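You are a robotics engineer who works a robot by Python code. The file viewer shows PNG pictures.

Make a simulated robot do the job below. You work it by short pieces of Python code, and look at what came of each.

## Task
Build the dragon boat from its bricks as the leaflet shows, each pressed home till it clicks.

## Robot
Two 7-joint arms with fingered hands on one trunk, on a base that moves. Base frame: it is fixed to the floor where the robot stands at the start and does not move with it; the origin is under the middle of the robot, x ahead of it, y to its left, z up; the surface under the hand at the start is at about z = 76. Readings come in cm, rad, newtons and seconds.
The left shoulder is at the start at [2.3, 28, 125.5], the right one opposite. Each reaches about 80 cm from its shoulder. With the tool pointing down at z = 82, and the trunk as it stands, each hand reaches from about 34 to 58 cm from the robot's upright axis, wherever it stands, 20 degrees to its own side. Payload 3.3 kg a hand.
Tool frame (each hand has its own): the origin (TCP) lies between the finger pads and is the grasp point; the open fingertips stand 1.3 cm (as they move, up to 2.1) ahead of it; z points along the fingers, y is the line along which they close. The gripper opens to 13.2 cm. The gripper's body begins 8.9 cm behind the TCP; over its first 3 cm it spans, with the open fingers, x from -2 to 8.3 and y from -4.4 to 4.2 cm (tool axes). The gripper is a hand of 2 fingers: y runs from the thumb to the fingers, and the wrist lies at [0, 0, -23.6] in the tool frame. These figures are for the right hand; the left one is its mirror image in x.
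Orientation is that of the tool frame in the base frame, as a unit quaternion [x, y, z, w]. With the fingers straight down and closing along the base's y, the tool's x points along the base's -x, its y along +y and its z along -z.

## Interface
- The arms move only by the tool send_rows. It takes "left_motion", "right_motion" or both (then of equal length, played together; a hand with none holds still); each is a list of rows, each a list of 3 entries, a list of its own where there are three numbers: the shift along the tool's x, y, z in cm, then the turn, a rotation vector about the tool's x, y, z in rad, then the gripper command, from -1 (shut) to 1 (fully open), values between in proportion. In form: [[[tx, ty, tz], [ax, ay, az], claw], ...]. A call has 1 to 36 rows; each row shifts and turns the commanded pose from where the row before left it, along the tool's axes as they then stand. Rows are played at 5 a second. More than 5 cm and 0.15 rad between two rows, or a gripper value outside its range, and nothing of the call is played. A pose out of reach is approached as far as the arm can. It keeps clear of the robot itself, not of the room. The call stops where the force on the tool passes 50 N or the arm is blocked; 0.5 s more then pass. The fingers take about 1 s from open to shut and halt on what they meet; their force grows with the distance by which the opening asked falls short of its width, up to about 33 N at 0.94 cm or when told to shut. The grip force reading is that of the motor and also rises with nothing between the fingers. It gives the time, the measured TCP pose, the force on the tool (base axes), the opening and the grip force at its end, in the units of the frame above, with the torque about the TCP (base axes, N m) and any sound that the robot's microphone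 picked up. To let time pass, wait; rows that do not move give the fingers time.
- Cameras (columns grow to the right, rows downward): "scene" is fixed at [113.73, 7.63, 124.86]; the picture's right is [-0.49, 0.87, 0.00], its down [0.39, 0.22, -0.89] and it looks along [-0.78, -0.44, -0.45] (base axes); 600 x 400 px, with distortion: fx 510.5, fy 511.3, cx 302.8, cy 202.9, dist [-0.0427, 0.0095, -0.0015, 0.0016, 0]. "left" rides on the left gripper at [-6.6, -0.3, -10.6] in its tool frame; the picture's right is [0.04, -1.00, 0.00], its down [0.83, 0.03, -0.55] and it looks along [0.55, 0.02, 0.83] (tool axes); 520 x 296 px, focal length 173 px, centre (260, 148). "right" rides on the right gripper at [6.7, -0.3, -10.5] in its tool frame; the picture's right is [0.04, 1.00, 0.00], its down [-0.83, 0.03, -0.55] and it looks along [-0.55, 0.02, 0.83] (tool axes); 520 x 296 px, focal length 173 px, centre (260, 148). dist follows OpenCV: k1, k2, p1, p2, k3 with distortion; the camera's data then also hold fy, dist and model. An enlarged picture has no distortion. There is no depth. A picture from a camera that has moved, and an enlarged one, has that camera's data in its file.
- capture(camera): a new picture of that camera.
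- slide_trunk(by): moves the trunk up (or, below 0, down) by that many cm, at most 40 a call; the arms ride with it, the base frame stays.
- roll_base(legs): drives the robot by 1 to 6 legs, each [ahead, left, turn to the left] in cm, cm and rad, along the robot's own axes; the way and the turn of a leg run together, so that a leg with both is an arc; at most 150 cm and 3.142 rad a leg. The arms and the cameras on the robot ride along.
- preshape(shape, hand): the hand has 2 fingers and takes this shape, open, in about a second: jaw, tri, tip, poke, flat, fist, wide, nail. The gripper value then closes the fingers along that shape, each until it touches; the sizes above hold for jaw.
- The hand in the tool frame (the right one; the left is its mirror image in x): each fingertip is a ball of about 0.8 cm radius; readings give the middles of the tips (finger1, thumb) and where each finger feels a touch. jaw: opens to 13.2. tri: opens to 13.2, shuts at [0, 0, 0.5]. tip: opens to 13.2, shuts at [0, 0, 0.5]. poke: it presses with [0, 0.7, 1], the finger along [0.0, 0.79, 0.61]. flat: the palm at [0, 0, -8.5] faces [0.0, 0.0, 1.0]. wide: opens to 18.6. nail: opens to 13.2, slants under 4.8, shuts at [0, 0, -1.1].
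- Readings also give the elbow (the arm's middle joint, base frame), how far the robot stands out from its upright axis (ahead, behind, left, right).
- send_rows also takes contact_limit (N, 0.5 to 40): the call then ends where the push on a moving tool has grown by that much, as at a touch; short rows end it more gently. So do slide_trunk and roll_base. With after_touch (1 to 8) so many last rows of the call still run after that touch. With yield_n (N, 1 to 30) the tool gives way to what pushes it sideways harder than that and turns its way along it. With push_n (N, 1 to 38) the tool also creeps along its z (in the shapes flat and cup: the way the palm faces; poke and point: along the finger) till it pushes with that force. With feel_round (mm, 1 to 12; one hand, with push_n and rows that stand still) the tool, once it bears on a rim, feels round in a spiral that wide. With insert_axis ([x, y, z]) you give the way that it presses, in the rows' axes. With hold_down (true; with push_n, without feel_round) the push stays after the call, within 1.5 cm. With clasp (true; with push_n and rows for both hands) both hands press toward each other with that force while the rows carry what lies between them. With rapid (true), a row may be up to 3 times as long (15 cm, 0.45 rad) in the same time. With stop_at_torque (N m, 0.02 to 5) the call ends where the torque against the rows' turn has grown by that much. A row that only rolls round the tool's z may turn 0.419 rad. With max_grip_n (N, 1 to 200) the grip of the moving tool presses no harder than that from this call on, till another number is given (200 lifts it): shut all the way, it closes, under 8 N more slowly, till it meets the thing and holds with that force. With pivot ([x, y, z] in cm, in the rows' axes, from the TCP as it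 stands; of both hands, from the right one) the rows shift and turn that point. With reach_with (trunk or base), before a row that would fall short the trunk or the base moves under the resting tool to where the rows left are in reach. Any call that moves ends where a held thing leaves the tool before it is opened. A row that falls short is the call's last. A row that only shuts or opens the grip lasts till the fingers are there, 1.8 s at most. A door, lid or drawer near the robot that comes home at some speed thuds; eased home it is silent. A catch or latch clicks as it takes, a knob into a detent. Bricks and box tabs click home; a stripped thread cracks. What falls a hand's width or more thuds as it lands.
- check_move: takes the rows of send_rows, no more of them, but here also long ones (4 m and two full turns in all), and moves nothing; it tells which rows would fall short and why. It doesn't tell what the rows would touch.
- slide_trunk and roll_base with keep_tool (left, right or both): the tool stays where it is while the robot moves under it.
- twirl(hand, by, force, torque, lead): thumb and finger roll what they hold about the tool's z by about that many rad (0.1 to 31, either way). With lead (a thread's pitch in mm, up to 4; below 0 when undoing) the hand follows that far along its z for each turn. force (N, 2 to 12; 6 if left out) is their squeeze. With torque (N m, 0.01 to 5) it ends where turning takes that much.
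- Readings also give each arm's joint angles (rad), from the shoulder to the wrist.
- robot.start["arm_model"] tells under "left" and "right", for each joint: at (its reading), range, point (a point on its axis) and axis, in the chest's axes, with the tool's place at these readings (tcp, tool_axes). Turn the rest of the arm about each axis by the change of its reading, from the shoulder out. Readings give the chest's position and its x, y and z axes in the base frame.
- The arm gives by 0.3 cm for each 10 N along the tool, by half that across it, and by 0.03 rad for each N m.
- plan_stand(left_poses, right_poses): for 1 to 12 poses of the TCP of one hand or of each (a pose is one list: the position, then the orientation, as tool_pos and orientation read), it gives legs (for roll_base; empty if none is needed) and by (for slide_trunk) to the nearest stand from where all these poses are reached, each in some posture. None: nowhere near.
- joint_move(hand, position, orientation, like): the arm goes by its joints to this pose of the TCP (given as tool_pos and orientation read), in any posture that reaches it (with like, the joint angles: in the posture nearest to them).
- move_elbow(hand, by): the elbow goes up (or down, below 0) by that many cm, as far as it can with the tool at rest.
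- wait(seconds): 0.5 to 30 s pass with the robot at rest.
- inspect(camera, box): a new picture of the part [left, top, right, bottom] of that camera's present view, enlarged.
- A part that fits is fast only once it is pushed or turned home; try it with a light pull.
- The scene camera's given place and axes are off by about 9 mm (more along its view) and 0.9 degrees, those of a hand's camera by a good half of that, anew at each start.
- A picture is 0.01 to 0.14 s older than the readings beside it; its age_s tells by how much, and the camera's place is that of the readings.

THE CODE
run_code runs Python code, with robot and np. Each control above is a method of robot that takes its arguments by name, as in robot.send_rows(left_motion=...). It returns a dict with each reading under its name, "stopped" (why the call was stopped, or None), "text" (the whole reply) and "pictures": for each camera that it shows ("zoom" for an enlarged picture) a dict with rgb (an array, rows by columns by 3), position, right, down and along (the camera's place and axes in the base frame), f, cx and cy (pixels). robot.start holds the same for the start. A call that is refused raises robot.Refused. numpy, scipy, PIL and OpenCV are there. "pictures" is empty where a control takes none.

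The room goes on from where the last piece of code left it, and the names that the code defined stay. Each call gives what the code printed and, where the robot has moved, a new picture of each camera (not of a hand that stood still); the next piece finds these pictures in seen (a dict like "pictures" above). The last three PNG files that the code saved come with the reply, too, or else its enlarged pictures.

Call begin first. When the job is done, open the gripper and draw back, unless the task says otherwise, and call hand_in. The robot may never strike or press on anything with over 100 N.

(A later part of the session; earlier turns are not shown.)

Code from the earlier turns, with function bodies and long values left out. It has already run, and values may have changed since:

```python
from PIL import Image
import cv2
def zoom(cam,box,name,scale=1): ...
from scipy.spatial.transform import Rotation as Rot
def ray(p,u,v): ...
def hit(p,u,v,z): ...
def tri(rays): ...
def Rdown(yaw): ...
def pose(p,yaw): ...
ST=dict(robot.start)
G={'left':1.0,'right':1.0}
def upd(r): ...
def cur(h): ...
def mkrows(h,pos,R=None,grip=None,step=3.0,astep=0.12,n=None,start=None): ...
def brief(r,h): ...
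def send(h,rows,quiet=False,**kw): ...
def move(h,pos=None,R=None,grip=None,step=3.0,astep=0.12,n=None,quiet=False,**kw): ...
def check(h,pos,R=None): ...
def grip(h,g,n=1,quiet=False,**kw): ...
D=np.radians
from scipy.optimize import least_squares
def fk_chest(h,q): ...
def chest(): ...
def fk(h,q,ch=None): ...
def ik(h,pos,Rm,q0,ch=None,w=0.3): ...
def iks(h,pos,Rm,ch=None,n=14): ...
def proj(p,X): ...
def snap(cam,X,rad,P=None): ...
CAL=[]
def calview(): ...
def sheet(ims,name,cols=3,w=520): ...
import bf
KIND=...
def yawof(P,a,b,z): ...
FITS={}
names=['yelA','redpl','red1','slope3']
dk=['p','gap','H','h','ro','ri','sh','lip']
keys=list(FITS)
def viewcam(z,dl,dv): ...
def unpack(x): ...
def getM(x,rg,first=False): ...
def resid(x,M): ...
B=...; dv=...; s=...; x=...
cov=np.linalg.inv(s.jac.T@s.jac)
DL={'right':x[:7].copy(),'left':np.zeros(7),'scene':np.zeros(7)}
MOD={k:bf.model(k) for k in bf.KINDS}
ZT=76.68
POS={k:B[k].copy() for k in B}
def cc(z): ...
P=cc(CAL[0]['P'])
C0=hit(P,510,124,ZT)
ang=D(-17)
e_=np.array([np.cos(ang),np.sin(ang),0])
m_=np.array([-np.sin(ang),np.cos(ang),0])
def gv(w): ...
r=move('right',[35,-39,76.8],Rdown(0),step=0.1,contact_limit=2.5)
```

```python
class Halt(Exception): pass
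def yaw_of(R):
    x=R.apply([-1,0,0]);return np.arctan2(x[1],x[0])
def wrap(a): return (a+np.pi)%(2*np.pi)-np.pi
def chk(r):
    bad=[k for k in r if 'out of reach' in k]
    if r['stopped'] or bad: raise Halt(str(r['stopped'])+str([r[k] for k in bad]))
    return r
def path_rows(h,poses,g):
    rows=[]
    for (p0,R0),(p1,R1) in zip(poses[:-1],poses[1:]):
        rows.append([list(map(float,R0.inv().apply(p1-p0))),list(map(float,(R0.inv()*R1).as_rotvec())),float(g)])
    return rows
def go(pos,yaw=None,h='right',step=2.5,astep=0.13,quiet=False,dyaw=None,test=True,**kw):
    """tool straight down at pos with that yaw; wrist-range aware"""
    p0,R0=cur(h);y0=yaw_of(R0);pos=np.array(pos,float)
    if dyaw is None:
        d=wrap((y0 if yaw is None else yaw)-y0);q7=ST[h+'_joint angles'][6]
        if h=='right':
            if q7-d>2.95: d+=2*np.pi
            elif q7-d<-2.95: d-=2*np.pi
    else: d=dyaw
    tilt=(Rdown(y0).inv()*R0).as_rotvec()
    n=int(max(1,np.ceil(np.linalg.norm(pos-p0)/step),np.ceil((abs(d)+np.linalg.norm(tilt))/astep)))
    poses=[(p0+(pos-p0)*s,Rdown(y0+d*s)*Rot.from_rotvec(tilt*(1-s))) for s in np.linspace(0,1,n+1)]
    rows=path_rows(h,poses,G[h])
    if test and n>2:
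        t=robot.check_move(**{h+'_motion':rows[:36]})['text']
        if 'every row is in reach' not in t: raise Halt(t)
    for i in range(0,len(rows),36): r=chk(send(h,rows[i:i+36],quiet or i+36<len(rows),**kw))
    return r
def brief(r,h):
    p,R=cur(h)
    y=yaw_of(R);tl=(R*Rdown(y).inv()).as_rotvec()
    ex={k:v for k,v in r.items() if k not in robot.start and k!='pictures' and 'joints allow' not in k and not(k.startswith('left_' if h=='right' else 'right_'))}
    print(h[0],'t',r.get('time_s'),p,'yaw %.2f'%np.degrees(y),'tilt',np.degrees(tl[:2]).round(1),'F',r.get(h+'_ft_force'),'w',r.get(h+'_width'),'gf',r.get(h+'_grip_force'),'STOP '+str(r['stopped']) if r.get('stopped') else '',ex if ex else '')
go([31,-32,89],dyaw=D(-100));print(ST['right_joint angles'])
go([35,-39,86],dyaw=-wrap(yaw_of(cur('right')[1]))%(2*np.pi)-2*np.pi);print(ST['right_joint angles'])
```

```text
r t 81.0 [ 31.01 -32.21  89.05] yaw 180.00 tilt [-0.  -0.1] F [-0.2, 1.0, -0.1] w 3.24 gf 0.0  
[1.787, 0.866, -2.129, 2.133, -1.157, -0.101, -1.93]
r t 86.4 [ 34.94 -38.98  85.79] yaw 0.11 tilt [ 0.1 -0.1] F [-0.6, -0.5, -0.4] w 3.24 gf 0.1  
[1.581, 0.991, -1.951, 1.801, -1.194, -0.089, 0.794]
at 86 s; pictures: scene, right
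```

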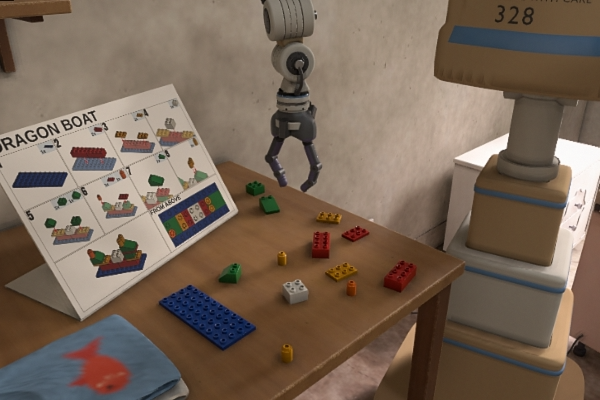

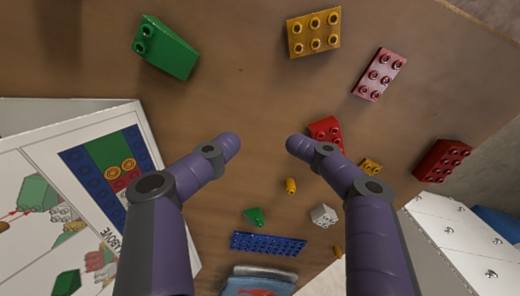

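```python
go([35,-39,79.3],0)
r=move('right',[35,-39,76.8],Rdown(0),step=0.1,contact_limit=2.5)
print(r['text'])
r=upd(robot.wait(seconds=1));brief(r,'right');print(r['right_fingertips'])
zoom('scene',[262,165,342,225],'a.png',2)
```

```text
r t 87.6 [ 34.76 -38.83  79.43] yaw 0.23 tilt [0.1 0.2] F [-1.1, 0.3, 0.1] w 3.24 gf 0.0  
r t 92.7 [ 35.23 -39.26  77.43] yaw 0.11 tilt [0.1 0.2] F [-0.1, -0.3, 1.4] w 3.25 gf 0.2 STOP stopped in row 23 (right hand): the force on the tool changed by as much as was asked; the commanded pose now lies on the row's line, as far along as the tool got {'right_touch': [[-0.24, 2.27, 1.31], [-0.21, -2.65, 1.43]], 'stopped in row 23 (right hand)': "the force on the tool changed by as much as was asked; the commanded pose now lies on the row's line, as far along as the tool got"}
time_s: 92.7
left_tool_pos: [34.94, 24.7, 112.07]
left_orientation: [0.992, 0.129, 0.004, 0.001]
left_ft_force: [-0.4, 0.3, -0.2]
left_wrist_torque: [0.0, -0.02, -0.02]
left_width: 0.01
left_grip_force: 32.7
left_shape: jaw
left_fingertips: [[-0.05, 0.4, 0.54], [0.02, -0.48, 0.31]]
left_joint angles: [2.461, 0.539, -2.103, 1.984, -1.244, 0.648, 1.613]
left_elbow: [19.96, 40.92, 144.62]
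right_tool_pos: [35.23, -39.26, 77.43]
right_orientation: [-0.001, 1.0, 0.001, -0.002]
right_ft_force: [-0.1, -0.3, 1.4]
right_wrist_torque: [-0.02, -0.01, -0.01]
right_width: 3.25
right_grip_force: 0.2
right_shape: jaw
right_fingertips: [[0.01, 2.32, 0.54], [0.05, -2.5, 0.38]]
right_touch: [[-0.24, 2.27, 1.31], [-0.21, -2.65, 1.43]]
right_joint angles: [1.353, 0.892, -1.981, 1.567, -0.977, -0.141, 0.66]
right_elbow: [21.75, -48.89, 119.66]
right joints allow a turn about the tool's z of: [2.443, -3.84]
trunk travel left (down, up): [-53.5, 22.6]
robot x, y, heading: [-0.28, 0.04, -0.0]
stands out: [41.1, 28.0, 47.8, 56.3]
chest position: [0.75, -0.11, 125.4]
chest axes: [[0.9999, 0.0, -0.0162], [0.0, 1.0, 0.0007], [0.0162, -0.0007, 0.9999]]
stopped in row 23 (right hand): the force on the tool changed by as much as was asked; the commanded pose now lies on the row's line, as far along as the tool got
r t 93.7 [ 35.24 -39.25  77.44] yaw 0.23 tilt [0.2 0.2] F [0.7, -0.3, 0.5] w 3.22 gf 0.0  {'right_mean force': [-0.35, -0.4, 1.88], 'right_touch': [[-0.11, 2.33, 1.43], None]}
[[0.01, 2.32, 0.54], [0.05, -2.5, 0.38]]
at 94 s; pictures: scene, right, a.png
```

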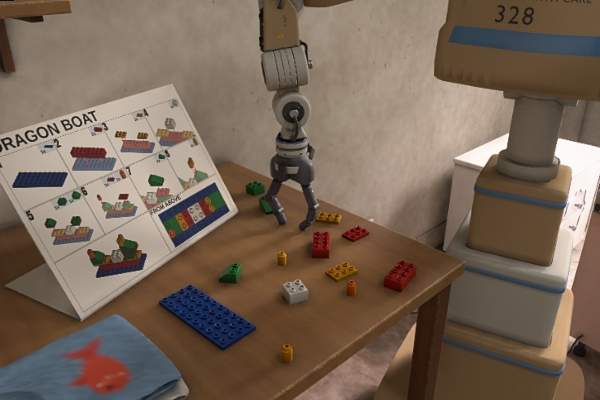

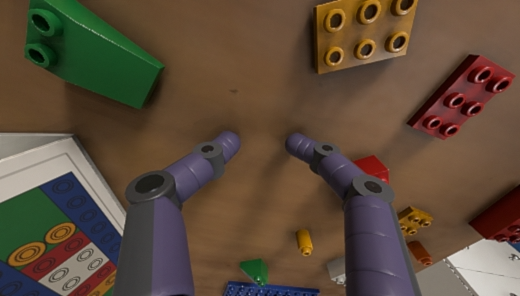

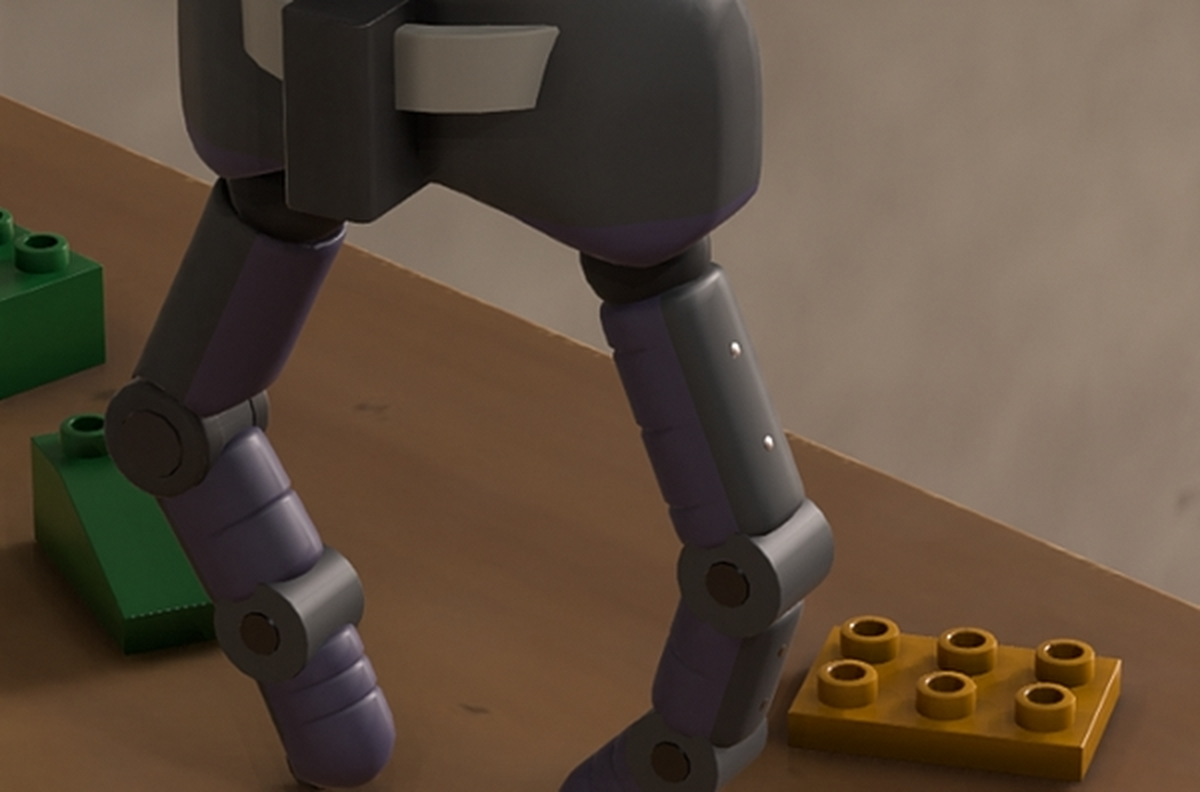

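```python
# shift camera along tool z so that table reads 76.13
Acam=np.array([[0.04,1.0,0.0],[-0.83,0.03,-0.55],[-0.55,0.02,0.83]])
Pn=CAL[0]['P'];An=np.array([Pn['right'],Pn['down'],Pn['along']])
DL['right'][:3]+=An@np.array([0,0,-0.55]);ZT=76.13
for k in POS: POS[k][2]=ZT
print(DL['right'])
go([35,-39,82],0);go([29,-34.3,81],0)
def look(k,rad=None,cam='right',P=None):
    nx,ny=bf.KINDS[KIND[k]][:2]
    rad=rad or 0.8*np.hypot(nx,ny)+0.5
    z=snap(cam,POS[k][:3]+[0,0,MOD[KIND[k]]['h']/2+.2],rad,P)
    return cc(z) if z else None
def dmove(d,h='right',n=1,still=2,quiet=True,rot=None,**kw):
    """relative move in base axes of the commanded pose"""
    p,R=cur(h);dd=R.inv().apply(np.array(d,float))/n
    rv=np.zeros(3) if rot is None else R.inv().apply(np.array(rot,float))/n
    rows=[[list(map(float,dd)),list(map(float,rv)),G[h]]]*n+[[[0,0,0],[0,0,0],G[h]]]*still
    return send(h,rows,quiet,**kw)
cmd=np.zeros(3);log=[]
for d in [[0,0,0]]+[[.1,0,0]]*4+[[-.1,0,0]]*4+[[0,.1,0]]*4+[[0,-.1,0]]*4+[[0,0,-.3]]*3+[[0,0,.3]]*3:
    r=dmove(d);cmd+=d
    c=look('yelA');v,info=bf.fit(MOD['p23'],POS['yelA'],[c],free=(0,1,2,3))
    p=cur('right')[0];vis=p-(v[:3]-POS['yelA'][:3]);log.append((cmd.copy(),p,vis))
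    print(cmd.round(2),'meas',(p-log[0][1]-cmd).round(2),'vis',(vis-log[0][2]-cmd).round(2),np.degrees(v[3]-POS['yelA'][3]).round(2),info)
print(log[0])
```

```text
[-0.28481263 -0.28422075  0.48129398 -0.00535946  0.00422519  0.01415888
  0.        ]
r t 94.6 [ 34.86 -38.91  81.98] yaw -0.23 tilt [-0.3 -0.1] F [-0.4, -0.3, 0.5] w 3.32 gf 0.1  
r t 95.8 [ 28.79 -34.21  81.06] yaw -0.23 tilt [-0.3 -0.1] F [-0.2, 0.2, -0.4] w 3.32 gf 0.2  
[0. 0. 0.] meas [0. 0. 0.] vis [0. 0. 0.] 0.08 {'n': 304, 'med': 0.0082}
[0.1 0.  0. ] meas [ 0.16  0.17 -0.1 ] vis [ 0.23  0.13 -0.09] 0.18 {'n': 300, 'med': 0.0076}
[0.2 0.  0. ] meas [0.2  0.04 0.05] vis [ 0.33 -0.02  0.06] -0.02 {'n': 226, 'med': 0.023}
[0.3 0.  0. ] meas [0.15 0.07 0.  ] vis [0.27 0.   0.03] 0.07 {'n': 230, 'med': 0.0238}
[0.4 0.  0. ] meas [ 0.14  0.07 -0.04] vis [ 0.23  0.09 -0.12] 0.05 {'n': 299, 'med': 0.0074}
[0.3 0.  0. ] meas [ 0.19  0.05 -0.09] vis [ 0.29  0.07 -0.16] 0.1 {'n': 300, 'med': 0.0066}
[0.2 0.  0. ] meas [ 0.21  0.14 -0.11] vis [ 0.35  0.07 -0.12] 0.08 {'n': 302, 'med': 0.0075}
[0.1 0.  0. ] meas [ 0.16  0.05 -0.01] vis [ 0.29  0.03 -0.02] -0.52 {'n': 220, 'med': 0.0257}
[0. 0. 0.] meas [0.15 0.09 0.02] vis [0.21 0.21 0.05] 0.05 {'n': 303, 'med': 0.0074}
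[0.  0.1 0. ] meas [ 0.16 -0.02  0.02] vis [0.22 0.09 0.04] 0.07 {'n': 303, 'med': 0.0079}
[0.  0.2 0. ] meas [0.13 0.03 0.  ] vis [0.29 0.06 0.15] 0.08 {'n': 304, 'med': 0.0077}
[0.  0.3 0. ] meas [ 0.17 -0.04 -0.05] vis [ 0.32 -0.    0.1 ] 0.07 {'n': 301, 'med': 0.0075}
[0.  0.4 0. ] meas [ 0.29  0.07 -0.07] vis [ 0.36  0.04 -0.23] 0.04 {'n': 304, 'med': 0.0079}
[0.  0.3 0. ] meas [ 0.25  0.16 -0.12] vis [ 0.32  0.14 -0.28] 0.03 {'n': 305, 'med': 0.0076}
[0.  0.2 0. ] meas [ 0.23 -0.01  0.07] vis [ 0.38 -0.02  0.1 ] 0.17 {'n': 299, 'med': 0.0083}
[0.  0.1 0. ] meas [ 0.18  0.07 -0.2 ] vis [ 0.27  0.1  -0.17] 0.13 {'n': 301, 'med': 0.0075}
[0. 0. 0.] meas [ 0.29 -0.04 -0.05] vis [ 0.36 -0.04 -0.05] 0.17 {'n': 303, 'med': 0.0078}
[ 0.   0.  -0.3] meas [ 0.39 -0.   -0.04] vis [ 0.51 -0.05 -0.04] 0.13 {'n': 300, 'med': 0.0076}
[ 0.   0.  -0.6] meas [ 0.24 -0.03 -0.13] vis [ 0.41  0.01 -0.2 ] 0.03 {'n': 229, 'med': 0.0187}
[ 0.   0.  -0.9] meas [ 0.2   0.02 -0.18] vis [ 0.3  -0.05 -0.16] 0.1 {'n': 297, 'med': 0.0084}
[ 0.   0.  -0.6] meas [ 0.17 -0.01 -0.05] vis [ 0.31 -0.09 -0.07] 0.06 {'n': 298, 'med': 0.0075}
[ 0.   0.  -0.3] meas [ 0.31 -0.18 -0.11] vis [ 0.4  -0.13 -0.11] 0.1 {'n': 303, 'med': 0.0084}
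[0. 0. 0.] meas [ 0.19 -0.    0.01] vis [ 0.3  -0.06 -0.01] 0.14 {'n': 306, 'med': 0.0075}
(array([0., 0., 0.]), array([ 28.81, -34.24,  81.06]), array([ 28.67115764, -34.21408964,  80.99165881]))
at 112 s; pictures: scene, right, 197_zoom.png, 200_zoom.png, 203_zoom.png
```

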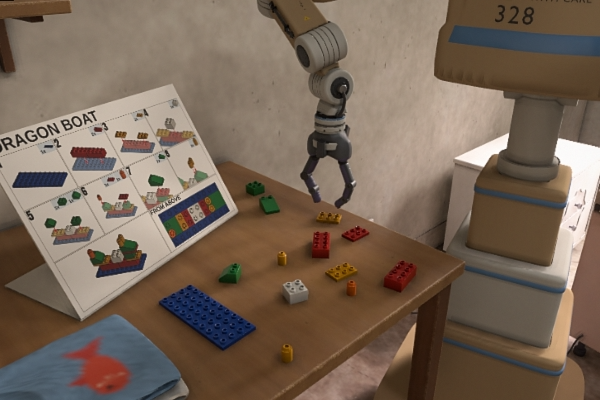

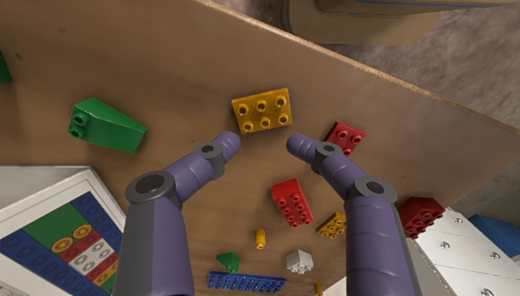

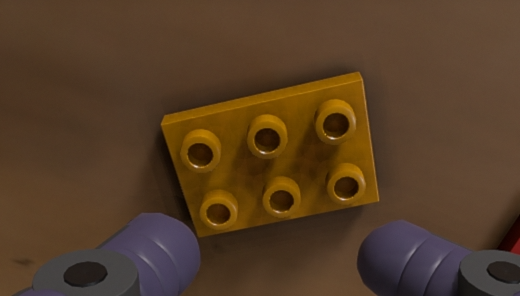

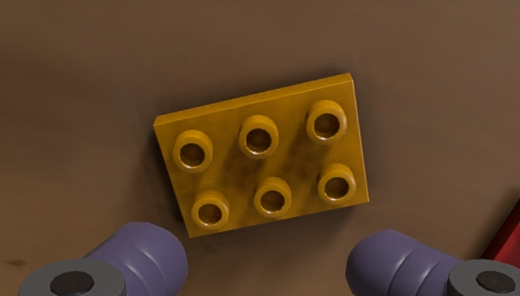

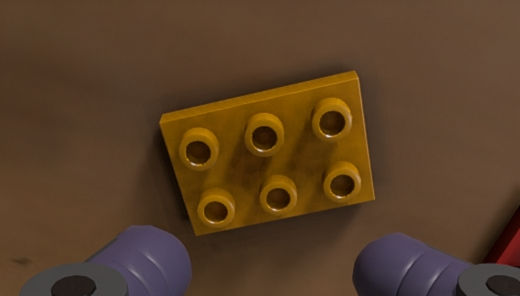

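```python
go([28,-40,86],0);go([24,-53,85],0)
dmove([0,0,0])
POS['green22']=np.array([24.3,-55.7,ZT,0,0,0])
def locate(k,cams,rxy=0.5,ryaw=0.0,free=(0,1,2,3),others=(),v0=None,st=0.12,prior=None):
    m=MOD[KIND[k]];v=POS[k] if v0 is None else v0
    v=bf.coarse(m,v,cams,rxy=rxy,ryaw=ryaw,others=others,st=st)
    if KIND[k]=='rnd': free=[f for f in free if f!=3]
    v,info=bf.fit(m,v,cams,free=[f for f in free if f in(0,1,3)],rngs=(.15,.1),others=others)
    v,info=bf.fit(m,v,cams,free=free,rngs=(.15,.1,.07,.05,.04),others=others,prior=prior)
    print(k,v[:3].round(2),np.degrees(v[3:]).round(1),info);return v
c=look('green22',4)
v=locate('green22',[c],rxy=0.9,ryaw=0.77,st=0.2)
Image.fromarray(bf.overlay(c,[(MOD['b22'],v)])).save('a.png')
```

```text
r t 113.5 [ 28.17 -39.95  85.85] yaw 0.11 tilt [0.6 0. ] F [0.2, -0.1, 0.4] w 3.32 gf 0.0  
r t 115.8 [ 24.13 -52.63  84.88] yaw 0.23 tilt [0. 0.] F [-1.0, -0.2, -0.2] w 3.32 gf 0.1  
green22 [ 24.38 -55.8   76.05] [-18.6   0.    0. ] {'n': 218, 'med': 0.0082}
at 117 s; pictures: scene, right, a.png
```

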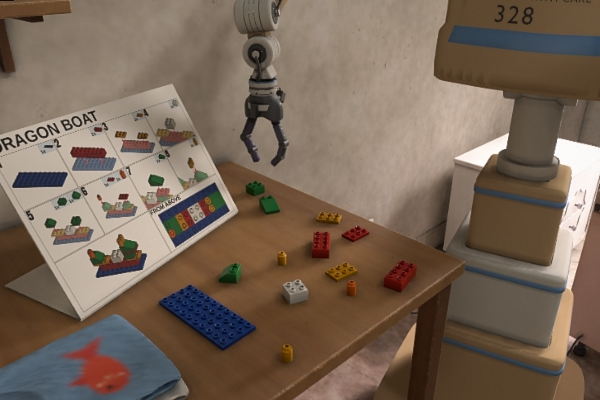

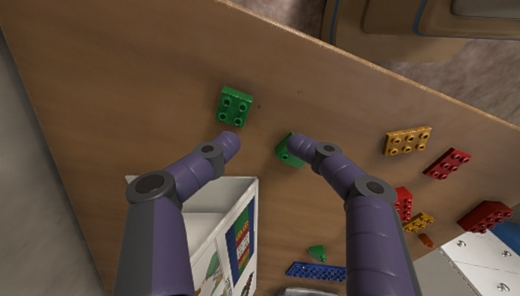

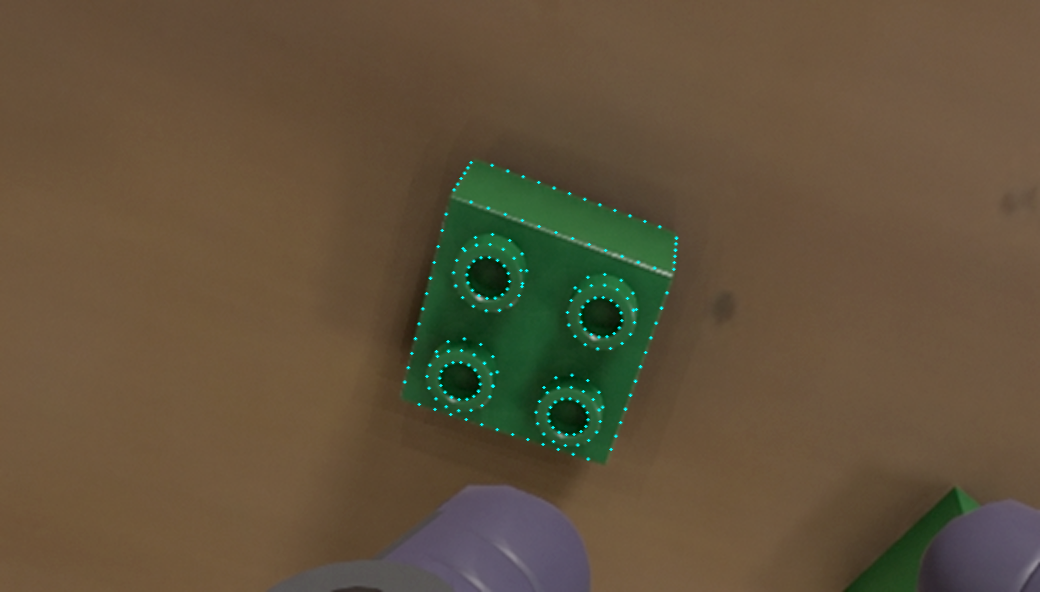

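```python
POS['green22']=v.copy();POS['green22'][2]=ZT
Rs=[];ts=[]
for c in CAL:
    p,R=c['pose'];Pn=c['P'];An=np.array([Pn['right'],Pn['down'],Pn['along']]).T
    Rs.append(R.inv()*Rot.from_matrix(An));ts.append(R.inv().apply(Pn['position']-p))
RM=Rot.concatenate(Rs).mean();TM=np.mean(ts,0);print(TM,np.std(ts,0),RM.as_matrix().round(4))
def toolfrom(z):
    An=Rot.from_matrix(np.array([z['right'],z['down'],z['along']]).T);R=An*RM.inv()
    return np.array(z['position'])-R.apply(TM),R
def cc(z):
    c=bf.camcorr(z,DL[z.get('cam','right')])
    if z.get('cam','right')=='right': c['tool']=toolfrom(z)
    return c
def intool(v,c):
    """pose of part in tool frame: position of its bottom centre, and rotation relative to 'upright, x along -tool x'"""
    p,R=c['tool'];Rb=Rot.from_matrix(bf.Rp(v))
    return R.inv().apply(v[:3]-p),R.inv()*Rb
def totool(rel,tool):
    p,R=tool;Rb=R*rel[1];M=Rb.as_matrix()
    ax=np.cross([0,0,1],M[:,2]);s=np.linalg.norm(ax);t=ax/(s+1e-12)*np.arcsin(min(1,s))
    M2=cv2.Rodrigues(-t)[0]@M
    return np.r_[p+R.apply(rel[0]),np.arctan2(M2[1,0],M2[0,0]),t[0],t[1]]
def align(k,yaw,hc,off=0.0,tol=0.1,tries=3,others=(),name=None):
    """bring TCP to ball-centre height hc over the part's bottom, over its centre (+off along its x)"""
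    for i in range(tries+1):
        c=look(k);v=locate(k,[c],rxy=0.36,others=others)
        p,R=c['tool'];dy=0 if KIND[k]=='rnd' else wrap(v[3]-POS[k][3])
        tgt=v[:3]+bf.Rp(v)@[off,0,0]+[0,0,hc+0.5]
        d=tgt-p;rv=(Rdown(yaw+dy)*R.inv()).as_rotvec()
        print('   err',d.round(2),np.degrees(rv).round(1))
        if (np.abs(d[:2]).max()<tol and abs(d[2])<tol*1.5 and np.abs(rv).max()<0.012) or i==tries: break
        chk(dmove(d,rot=rv,n=int(np.ceil(np.linalg.norm(d)/0.8))))
    if name: Image.fromarray(bf.overlay(c,[(MOD[KIND[k]],v)])).save(name)
    return v,c
grip('right',gv(5.0))
y=POS['green22'][3]
go(POS['green22'][:3]+[0,0,5.0],y);dmove([0,0,0])
v,c=align('green22',y,3.6,tol=0.2,tries=1)
v,c=align('green22',y,1.35,name='a.png')
```

```text
[  6.64008607  -0.28939398 -10.51161841] [0.06656758 0.07508885 0.12519021] [[ 4.010e-02 -8.323e-01 -5.529e-01]
 [ 9.992e-01  3.360e-02  2.180e-02]
 [ 5.000e-04 -5.534e-01  8.329e-01]]
r t 117.3 [ 24.13 -52.63  84.89] yaw 0.23 tilt [0. 0.] F [0.0, 0.8, 0.3] w 5.07 gf 0.0  {'right_mean force': [-0.12, -0.04, -0.18]}
  tips [[-0.08, 3.24, 0.48], [-0.04, -3.29, 0.56]]
r t 118.4 [ 24.13 -56.13  81.52] yaw -18.87 tilt [-0.2 -0.1] F [-0.5, -0.2, -0.1] w 5.07 gf 0.1  
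green22 [ 24.36 -55.68  76.12] [-18.6   0.    0. ] {'n': 221, 'med': 0.006}
   err [ 0.24  0.41 -1.25] [0.2 0.1 0.1]
green22 [ 24.33 -55.76  76.19] [-18.7   0.    0. ] {'n': 219, 'med': 0.0061}
   err [-0.05  0.22  0.02] [ 0.2 -0.   0. ]
green22 [ 24.32 -55.76  76.19] [-18.7   0.    0. ] {'n': 220, 'med': 0.0059}
   err [-0.05  0.22 -2.23] [ 0.2 -0.   0. ]
green22 [ 24.4  -55.6   76.18] [-18.6   0.    0. ] {'n': 220, 'med': 0.0066}
   err [ 0.11 -0.1   0.09] [-0.3 -0.2  0. ]
green22 [ 24.37 -55.63  76.16] [-18.5   0.    0. ] {'n': 219, 'med': 0.0058}
   err [-0.01 -0.01  0.07] [ 0.2 -0.1  0.1]
at 122 s; pictures: scene, right, a.png
```

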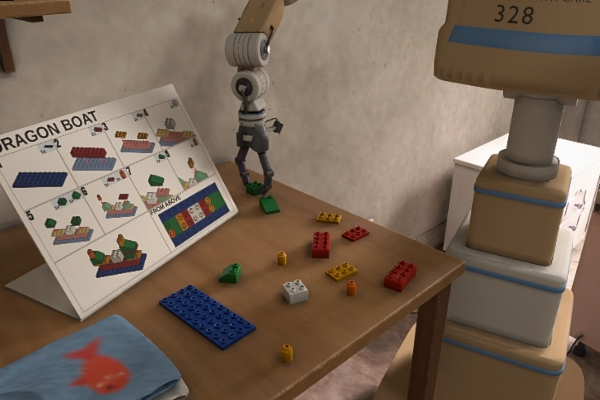

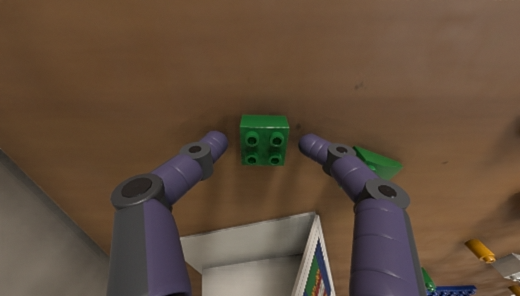

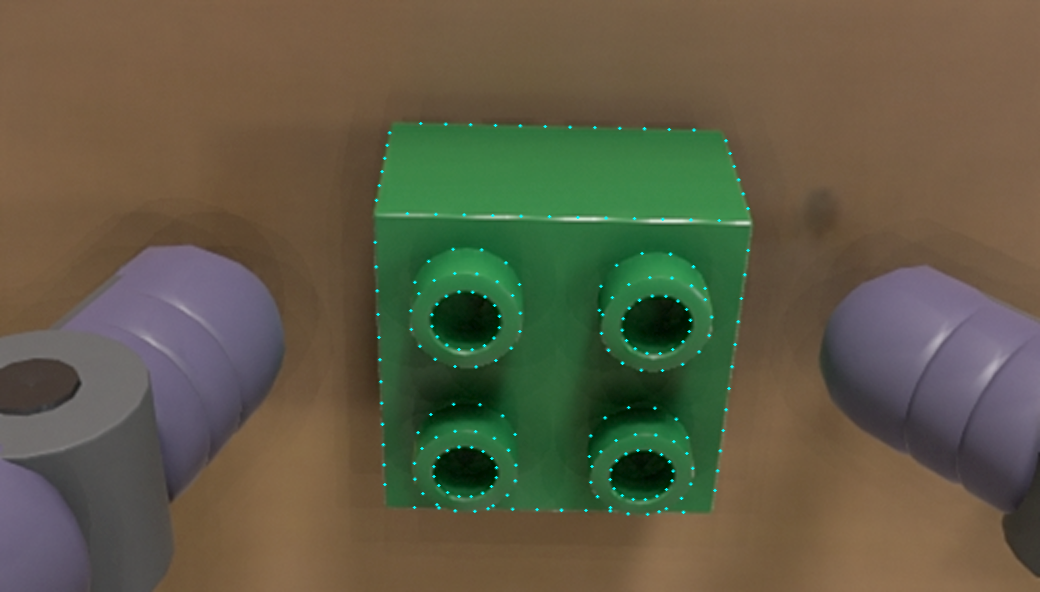

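```python
REL={}
def held(k,name=None,rel=None,rxy=0.3,others=(),pr=True):
    """fit the held part in full 6 dof"""
    P=robot.capture(camera='right')['pictures']['right']
    v0=totool(rel or REL[k],toolfrom(P));POS[k]=v0
    c=look(k,P=P);m=MOD[KIND[k]]
    v=bf.coarse(m,v0,[c],rxy=rxy,ryaw=0,st=0.1,others=others)
    fr=(0,1,2,4,5) if KIND[k]=='rnd' else (0,1,2,3,4,5)
    v,info=bf.fit(m,v,[c],free=fr,rngs=(.2,.15,.1,.07,.05,.04),others=others)
    REL[k]=intool(v,c);POS[k]=v
    if pr: print(k,'held',v[:3].round(2),np.degrees(v[3:]).round(1),'in tool',REL[k][0].round(2),np.degrees(totool(REL[k],(np.zeros(3),Rdown(0)))[3:]).round(1),info)
    if name: Image.fromarray(bf.overlay(c,[(m,v)])).save(name)
    return v,c
REL['green22']=intool(v,c)
r=grip('right',gv(3.6))
r=grip('right',-1,max_grip_n=6);r=grip('right',-1,3)
held('green22','a.png')
r=grip('right',-1,4,max_grip_n=200)
held('green22','b.png')
r=dmove([0,0,3],n=3,quiet=False)
held('green22','c.png')
```

```text
r t 123.3 [ 24.42 -55.6   78.03] yaw -18.64 tilt [-0.2  0. ] F [0.0, -0.2, 0.5] w 3.64 gf 0.1  {'right_mean force': [0.35, -0.14, -0.25]}
  tips [[0.06, 2.62, 0.46], [-0.03, -2.74, 0.47]]
r t 124.3 [ 24.42 -55.61  78.03] yaw -18.64 tilt [-0.2  0. ] F [0.5, 0.4, 0.4] w 2.86 gf 5.4  {'right_mean force': [0.16, -0.03, 0.17], 'right_touch': [[-0.01, 1.63, 0.46], [-0.03, -1.57, 0.57]]}
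  tips [[0.01, 2.11, 0.49], [-0.08, -2.19, 0.53]]
r t 125.0 [ 24.42 -55.6   78.03] yaw -18.64 tilt [-0.2  0. ] F [0.2, 0.2, 0.4] w 2.85 gf 5.8  {'right_mean force': [0.14, -0.11, 0.23], 'right_touch': [[0.04, 1.6, 0.5], [-0.04, -1.58, 0.51]]}
  tips [[0.05, 2.13, 0.55], [-0.08, -2.19, 0.53]]
green22 held [ 24.36 -55.66  76.21] [-18.7   0.1  -0.1] in tool [-0.   -0.01  1.73] [-0.   0.3 -0. ] {'n': 210, 'med': 0.0059}
r t 125.9 [ 24.42 -55.6   78.03] yaw -18.64 tilt [-0.2  0. ] F [0.2, 0.3, -0.2] w 2.84 gf 32.6  {'right_mean force': [0.06, 0.34, -0.04], 'right_touch': [[0.06, 1.7, 0.34], [-0.01, -1.49, 0.26]]}
  tips [[0.02, 2.13, 0.47], [0.03, -1.98, 0.31]]
green22 held [ 24.38 -55.61  76.32] [-18.8  -1.7   0.5] in tool [0.   0.03 1.62] [-0.1 -1.6 -0.1] {'n': 206, 'med': 0.0059}
r t 127.0 [ 24.35 -55.74  80.95] yaw -18.64 tilt [-0.2  0. ] F [0.9, 0.3, -0.3] w 2.84 gf 33.1  {'right_mean force': [-0.65, -0.22, 0.24], 'right_touch': [[-0.02, 1.69, 0.33], [0.0, -1.51, 0.32]]}
green22 held [ 24.34 -55.72  79.43] [-18.8  -1.8   0.6] in tool [-0.01  0.03  1.63] [-0.2 -1.7  0. ] {'n': 204, 'med': 0.0054}
at 127 s; pictures: scene, right, a.png, b.png, c.png
```

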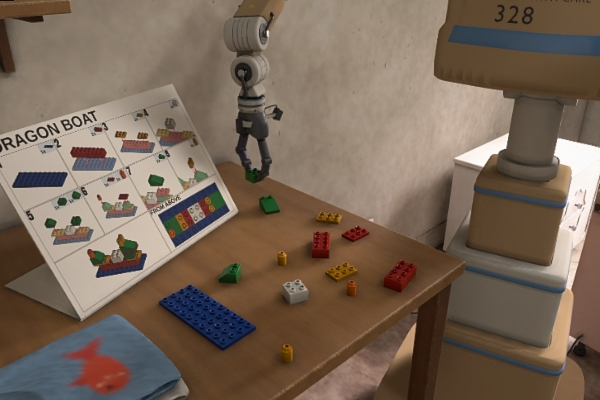

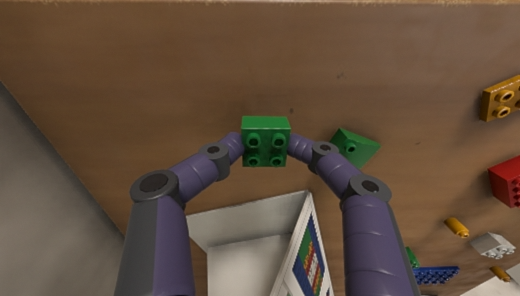

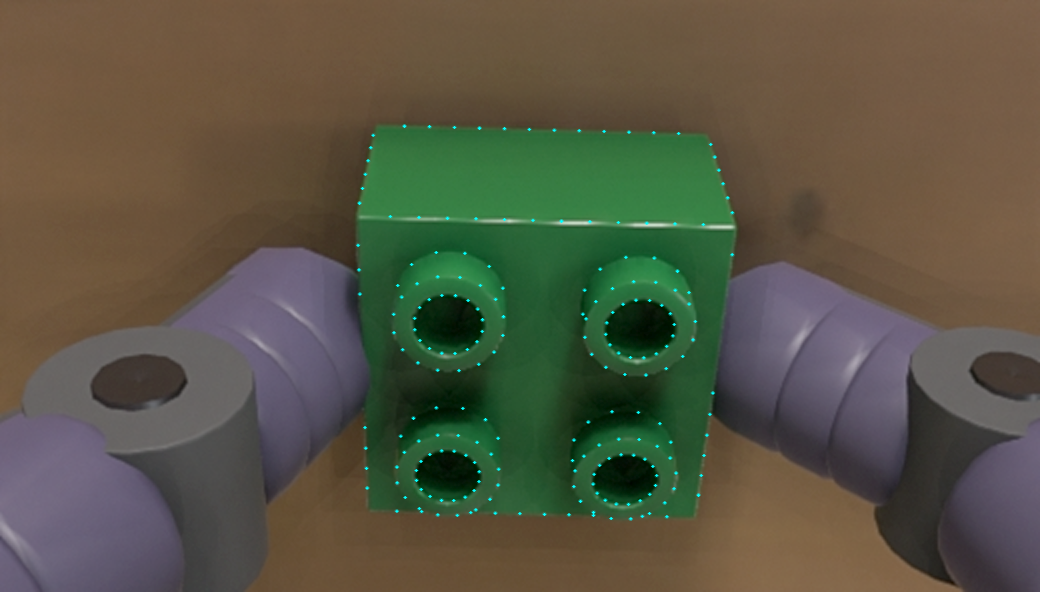

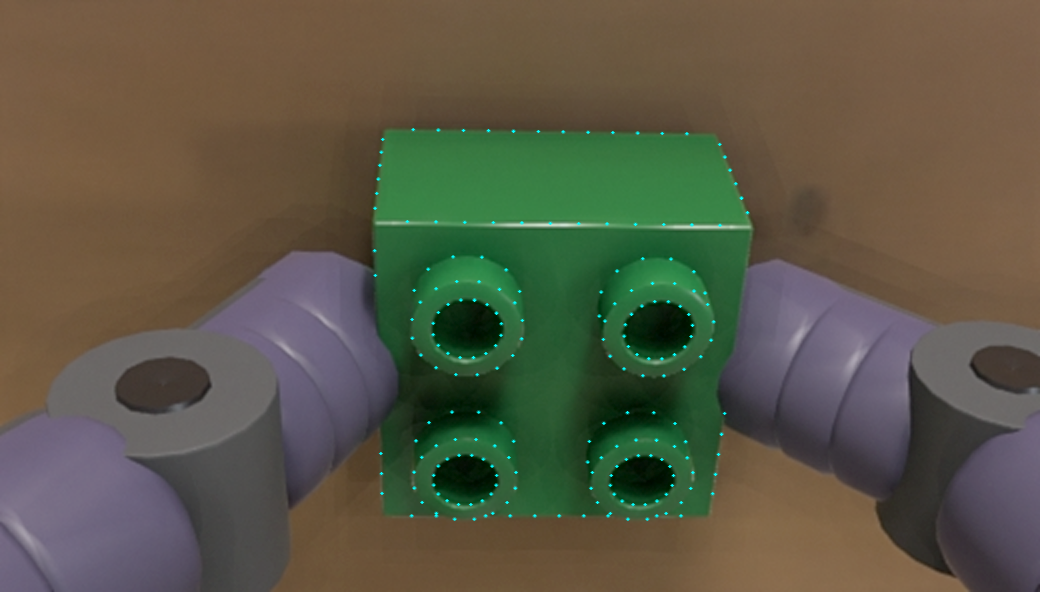

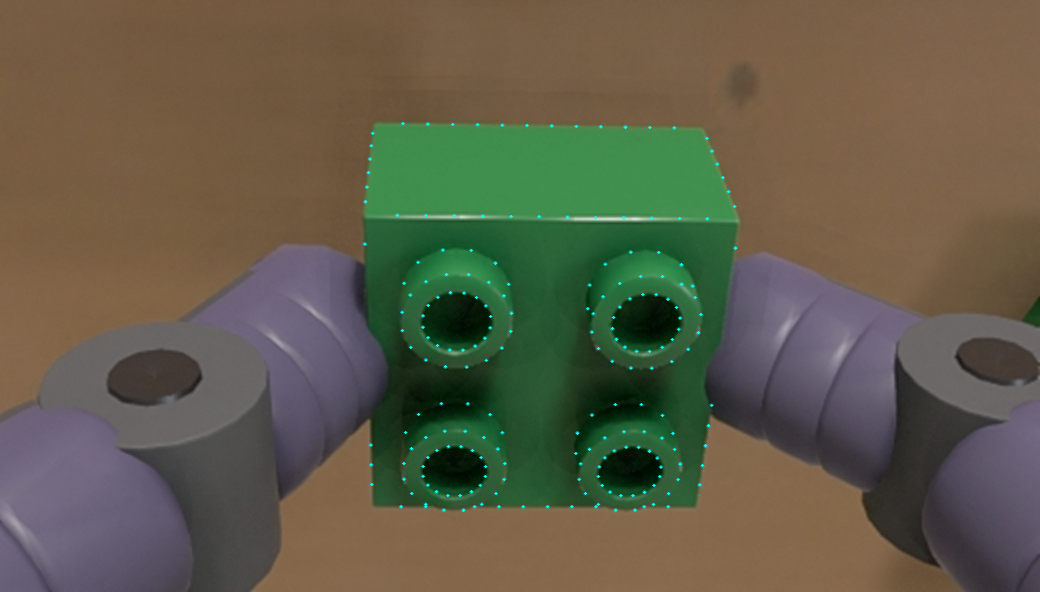

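```python
go([27,-45,84],D(-15));go([45.5,-42,82],D(-12));dmove([0,0,0])
v,c=held('green22')
dmove([0,0,-(v[2]-ZT-0.6)],n=3)
v,c=held('green22')
p,R=cur('right')
r=dmove([0,0,-1.2],n=12,still=0,contact_limit=3,quiet=False)
v,c=held('green22')
for f in (8,15,22):
    r=send('right',[[[0,0,0],[0,0,0],-1]]*5,push_n=f);print(r['right_fingertips'])
    v,c=held('green22')
Image.fromarray(bf.overlay(c,[(MOD['b22'],v)])).save('a.png')
```

```text
r t 128.5 [ 26.85 -44.8   84.22] yaw -15.17 tilt [ 0.2 -0.1] F [0.5, 0.2, -0.2] w 2.84 gf 32.9  {'right_touch': [[-0.01, 1.71, 0.33], [0.03, -1.53, 0.35]]}
r t 131.0 [ 46.14 -42.02  82.03] yaw -11.93 tilt [-0.3 -0.2] F [-0.8, -0.3, -0.9] w 2.84 gf 33.4  {'right_touch': [[-0.01, 1.67, 0.43], [-0.05, -1.48, 0.29]]}
green22 held [ 45.92 -42.11  80.38] [-12.1  -2.    0. ] in tool [-0.02  0.02  1.65] [-0.2 -1.7 -0.1] {'n': 205, 'med': 0.0058}
green22 held [ 46.03 -42.11  76.41] [-12.   -1.9   0.2] in tool [-0.    0.02  1.63] [-0.1 -1.7 -0. ] {'n': 204, 'med': 0.0052}
r t 134.9 [ 45.61 -42.1   77.8 ] yaw -11.93 tilt [-0.3 -0.2] F [0.5, -0.1, 1.3] w 2.84 gf 33.4 STOP stopped in row 8 (right hand): the force on the tool changed by as much as was asked; the commanded pose now lies on the row's line, as far along as the tool got {'right_touch': [[-0.03, 1.66, 0.4], [0.04, -1.45, 0.21]], 'stopped in row 8 (right hand)': "the force on the tool changed by as much as was asked; the commanded pose now lies on the row's line, as far along as the tool got"}
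green22 held [ 45.71 -41.99  76.23] [-12.1  -1.9   0.2] in tool [-0.01  0.02  1.63] [-0.2 -1.7 -0.1] {'n': 201, 'med': 0.006}
r t 136.2 [ 45.62 -42.04  77.67] yaw -12.06 tilt [-0.3 -0.2] F [0.1, -0.7, 7.6] w 2.93 gf 32.5  {'right_mean force': [-0.56, -1.21, 7.07], 'right_touch': [[-0.01, 1.63, 0.35], [0.01, -1.58, 0.29]]}
[[0.04, 2.05, 0.4], [0.03, -1.98, 0.31]]
green22 held [ 45.63 -42.08  76.19] [-12.2  -0.2  -0. ] in tool [-0.01  0.01  1.58] [-0.1  0.1  0.3] {'n': 202, 'med': 0.0055}
r t 137.3 [ 45.7 -42.1  77.6] yaw -11.93 tilt [-0.5 -0.3] F [-1.8, -2.1, 14.5] w 2.92 gf 33.3  {'right_mean force': [-0.79, -1.84, 12.76], 'right_touch': [[-0.03, 1.63, 0.42], [-0.06, -1.62, 0.35]]}
[[0.04, 2.05, 0.4], [-0.01, -2.11, 0.27]]
green22 held [ 45.69 -42.08  76.09] [-12.1  -0.1  -0.1] in tool [-0.   -0.    1.51] [-0.   0.2  0.2] {'n': 206, 'med': 0.0061}
r t 138.5 [ 45.7  -42.07  77.45] yaw -12.06 tilt [-0.5 -0.3] F [-3.0, -1.4, 21.5] w 3.02 gf 33.1  {'right_mean force': [-2.15, -1.71, 19.95], 'right_touch': [[-0.01, 1.61, 0.32], [0.01, -1.63, 0.25]]}
[[0.01, 2.04, 0.37], [0.02, -2.11, 0.35]]
green22 held [ 45.72 -41.97  76.1 ] [-12.1  -0.2  -0.1] in tool [ 0.01 -0.01  1.44] [-0.1  0.1  0.2] {'n': 205, 'med': 0.0067}
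at 139 s; pictures: scene, right, a.png
```

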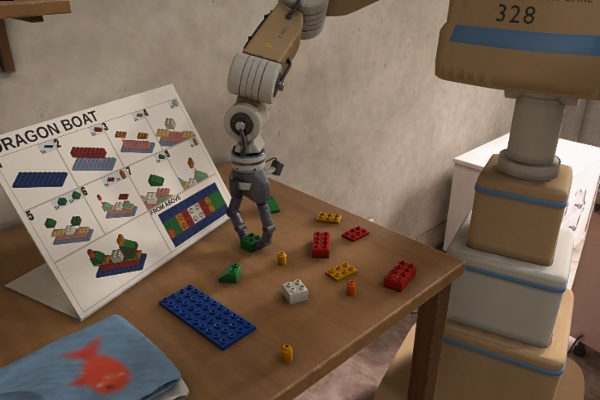

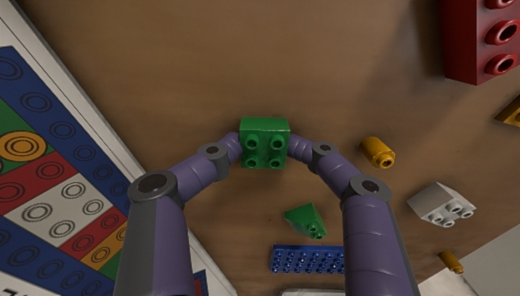

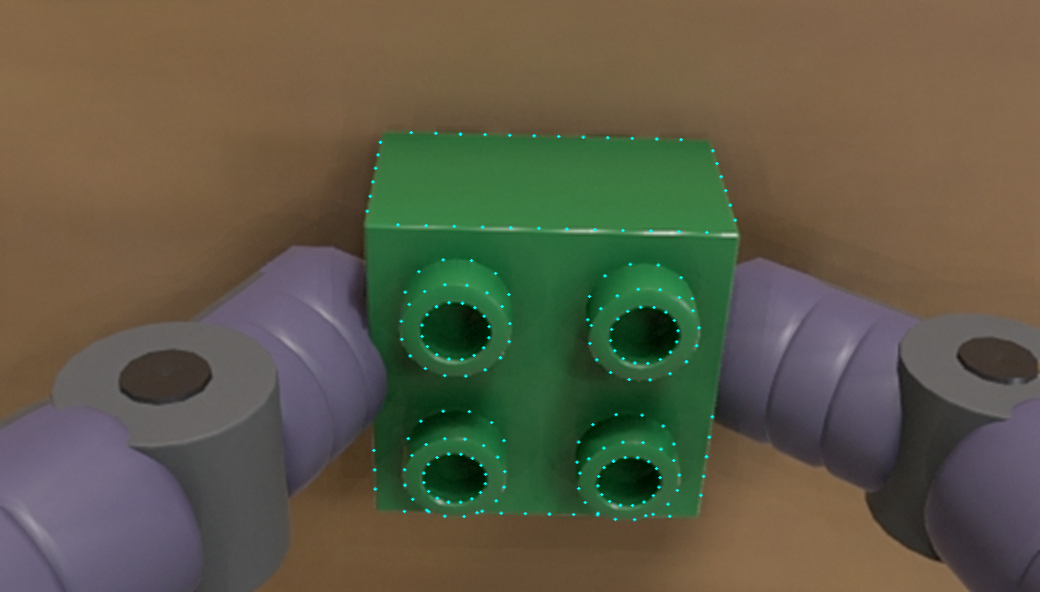

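```python
r=send('right',[[[0,0,0],[0,0,0],-1]]*3)
def relieve(maxit=6):
    for i in range(maxit):
        r=dmove([0,0,0],still=2);f=r['right_mean force'][2]
        if f<2.0: break
        dmove([0,0,float(np.clip(f*0.03,0.06,0.5))],still=1)
    print('  relieved, Fz',f)
relieve()
v,c=held('green22')
r=grip('right',gv(3.6));r=grip('right',gv(5.0))
dmove([0,0,4],n=4)
c=look('green22');POS['green22']=locate('green22',[c],v0=np.r_[v[:2],ZT,v[3],0,0]);POS['green22'][2]=ZT
Image.fromarray(bf.overlay(c,[(MOD['b22'],POS['green22'])])).save('a.png')
```

```text
r t 139.2 [ 45.7  -42.07  77.45] yaw -12.06 tilt [-0.5 -0.3] F [-2.7, -2.4, 23.1] w 3.02 gf 33.2  {'right_mean force': [-2.49, -2.33, 22.33], 'right_touch': [[0.05, 1.58, 0.35], [0.03, -1.65, 0.33]]}
  relieved, Fz 0.38
green22 held [ 45.58 -42.01  76.1 ] [-12.1  -0.6  -0. ] in tool [-0.01 -0.01  1.59] [-0.1 -0.4 -0.1] {'n': 202, 'med': 0.0063}
r t 145.7 [ 45.63 -42.01  77.65] yaw -12.06 tilt [-0.1 -0.1] F [0.8, -0.6, -0.2] w 3.48 gf 0.1  {'right_mean force': [0.24, -0.2, 0.25]}
  tips [[-0.01, 2.27, 0.32], [-0.01, -2.4, 0.43]]
r t 146.4 [ 45.62 -42.    77.64] yaw -11.93 tilt [-0.1 -0.1] F [0.4, -0.4, 0.5] w 4.95 gf 0.1  {'right_mean force': [0.0, -0.08, 0.25]}
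  tips [[0.12, 3.17, 0.51], [-0.02, -3.37, 0.49]]
green22 [ 45.64 -42.21  76.1 ] [-11.9   0.    0. ] {'n': 215, 'med': 0.0067}
at 148 s; pictures: scene, right, a.png
```

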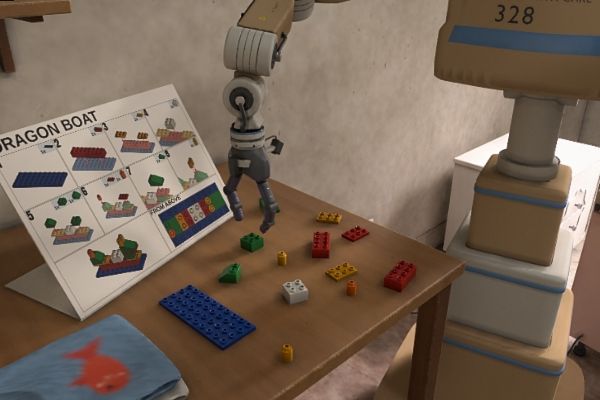

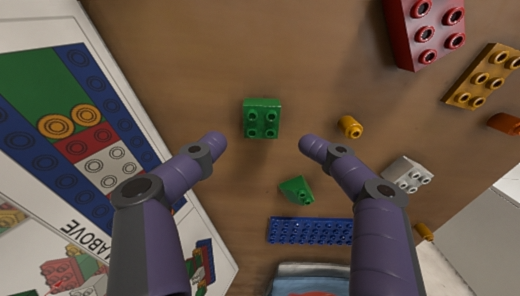

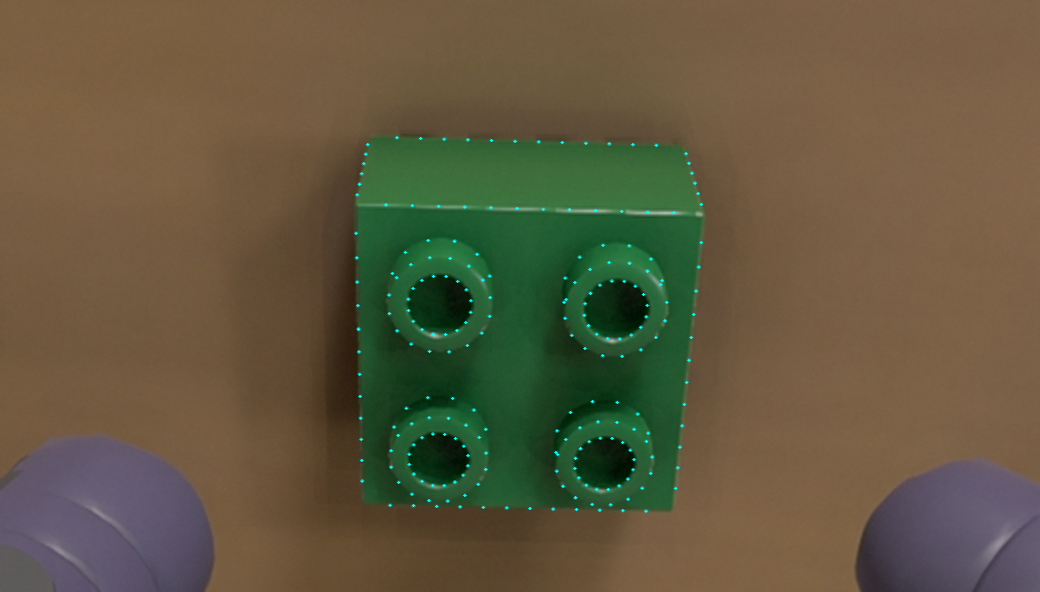

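```python
y=POS['slope3'][3]
go([43,-41,85]);go([30.5,-47,85],y);go(POS['slope3'][:3]+[0,0,5.0],y);dmove([0,0,-0.3],n=3)
v,c=align('slope3',y,3.6,off=-0.2,tol=0.25,tries=1,name='a.png')
zoom('scene',[220,140,340,220],'b.png',2)
```

```text
r t 148.8 [ 43.1  -41.18  84.82] yaw -11.93 tilt [ 0.1 -0.2] F [0.0, 0.2, -0.4] w 5.0 gf 0.0  
r t 151.1 [ 30.39 -46.91  85.16] yaw 51.95 tilt [0.1 0.1] F [0.4, -0.6, -0.7] w 5.0 gf 0.0  
r t 152.6 [ 30.25 -48.1   81.2 ] yaw 51.18 tilt [-0.1  0.2] F [-0.4, 0.2, -0.1] w 5.0 gf 0.1  
slope3 [ 30.24 -48.05  76.25] [51.4  0.   0. ] {'n': 164, 'med': 0.0085}
   err [-0.21 -0.06 -0.61] [ 0.2 -0.3  0.1]
slope3 [ 30.32 -47.98  76.08] [51.3  0.   0. ] {'n': 164, 'med': 0.008}
   err [ 0.01  0.04 -0.07] [-0.   0.1  0.1]
at 154 s; pictures: scene, right, a.png, b.png
```

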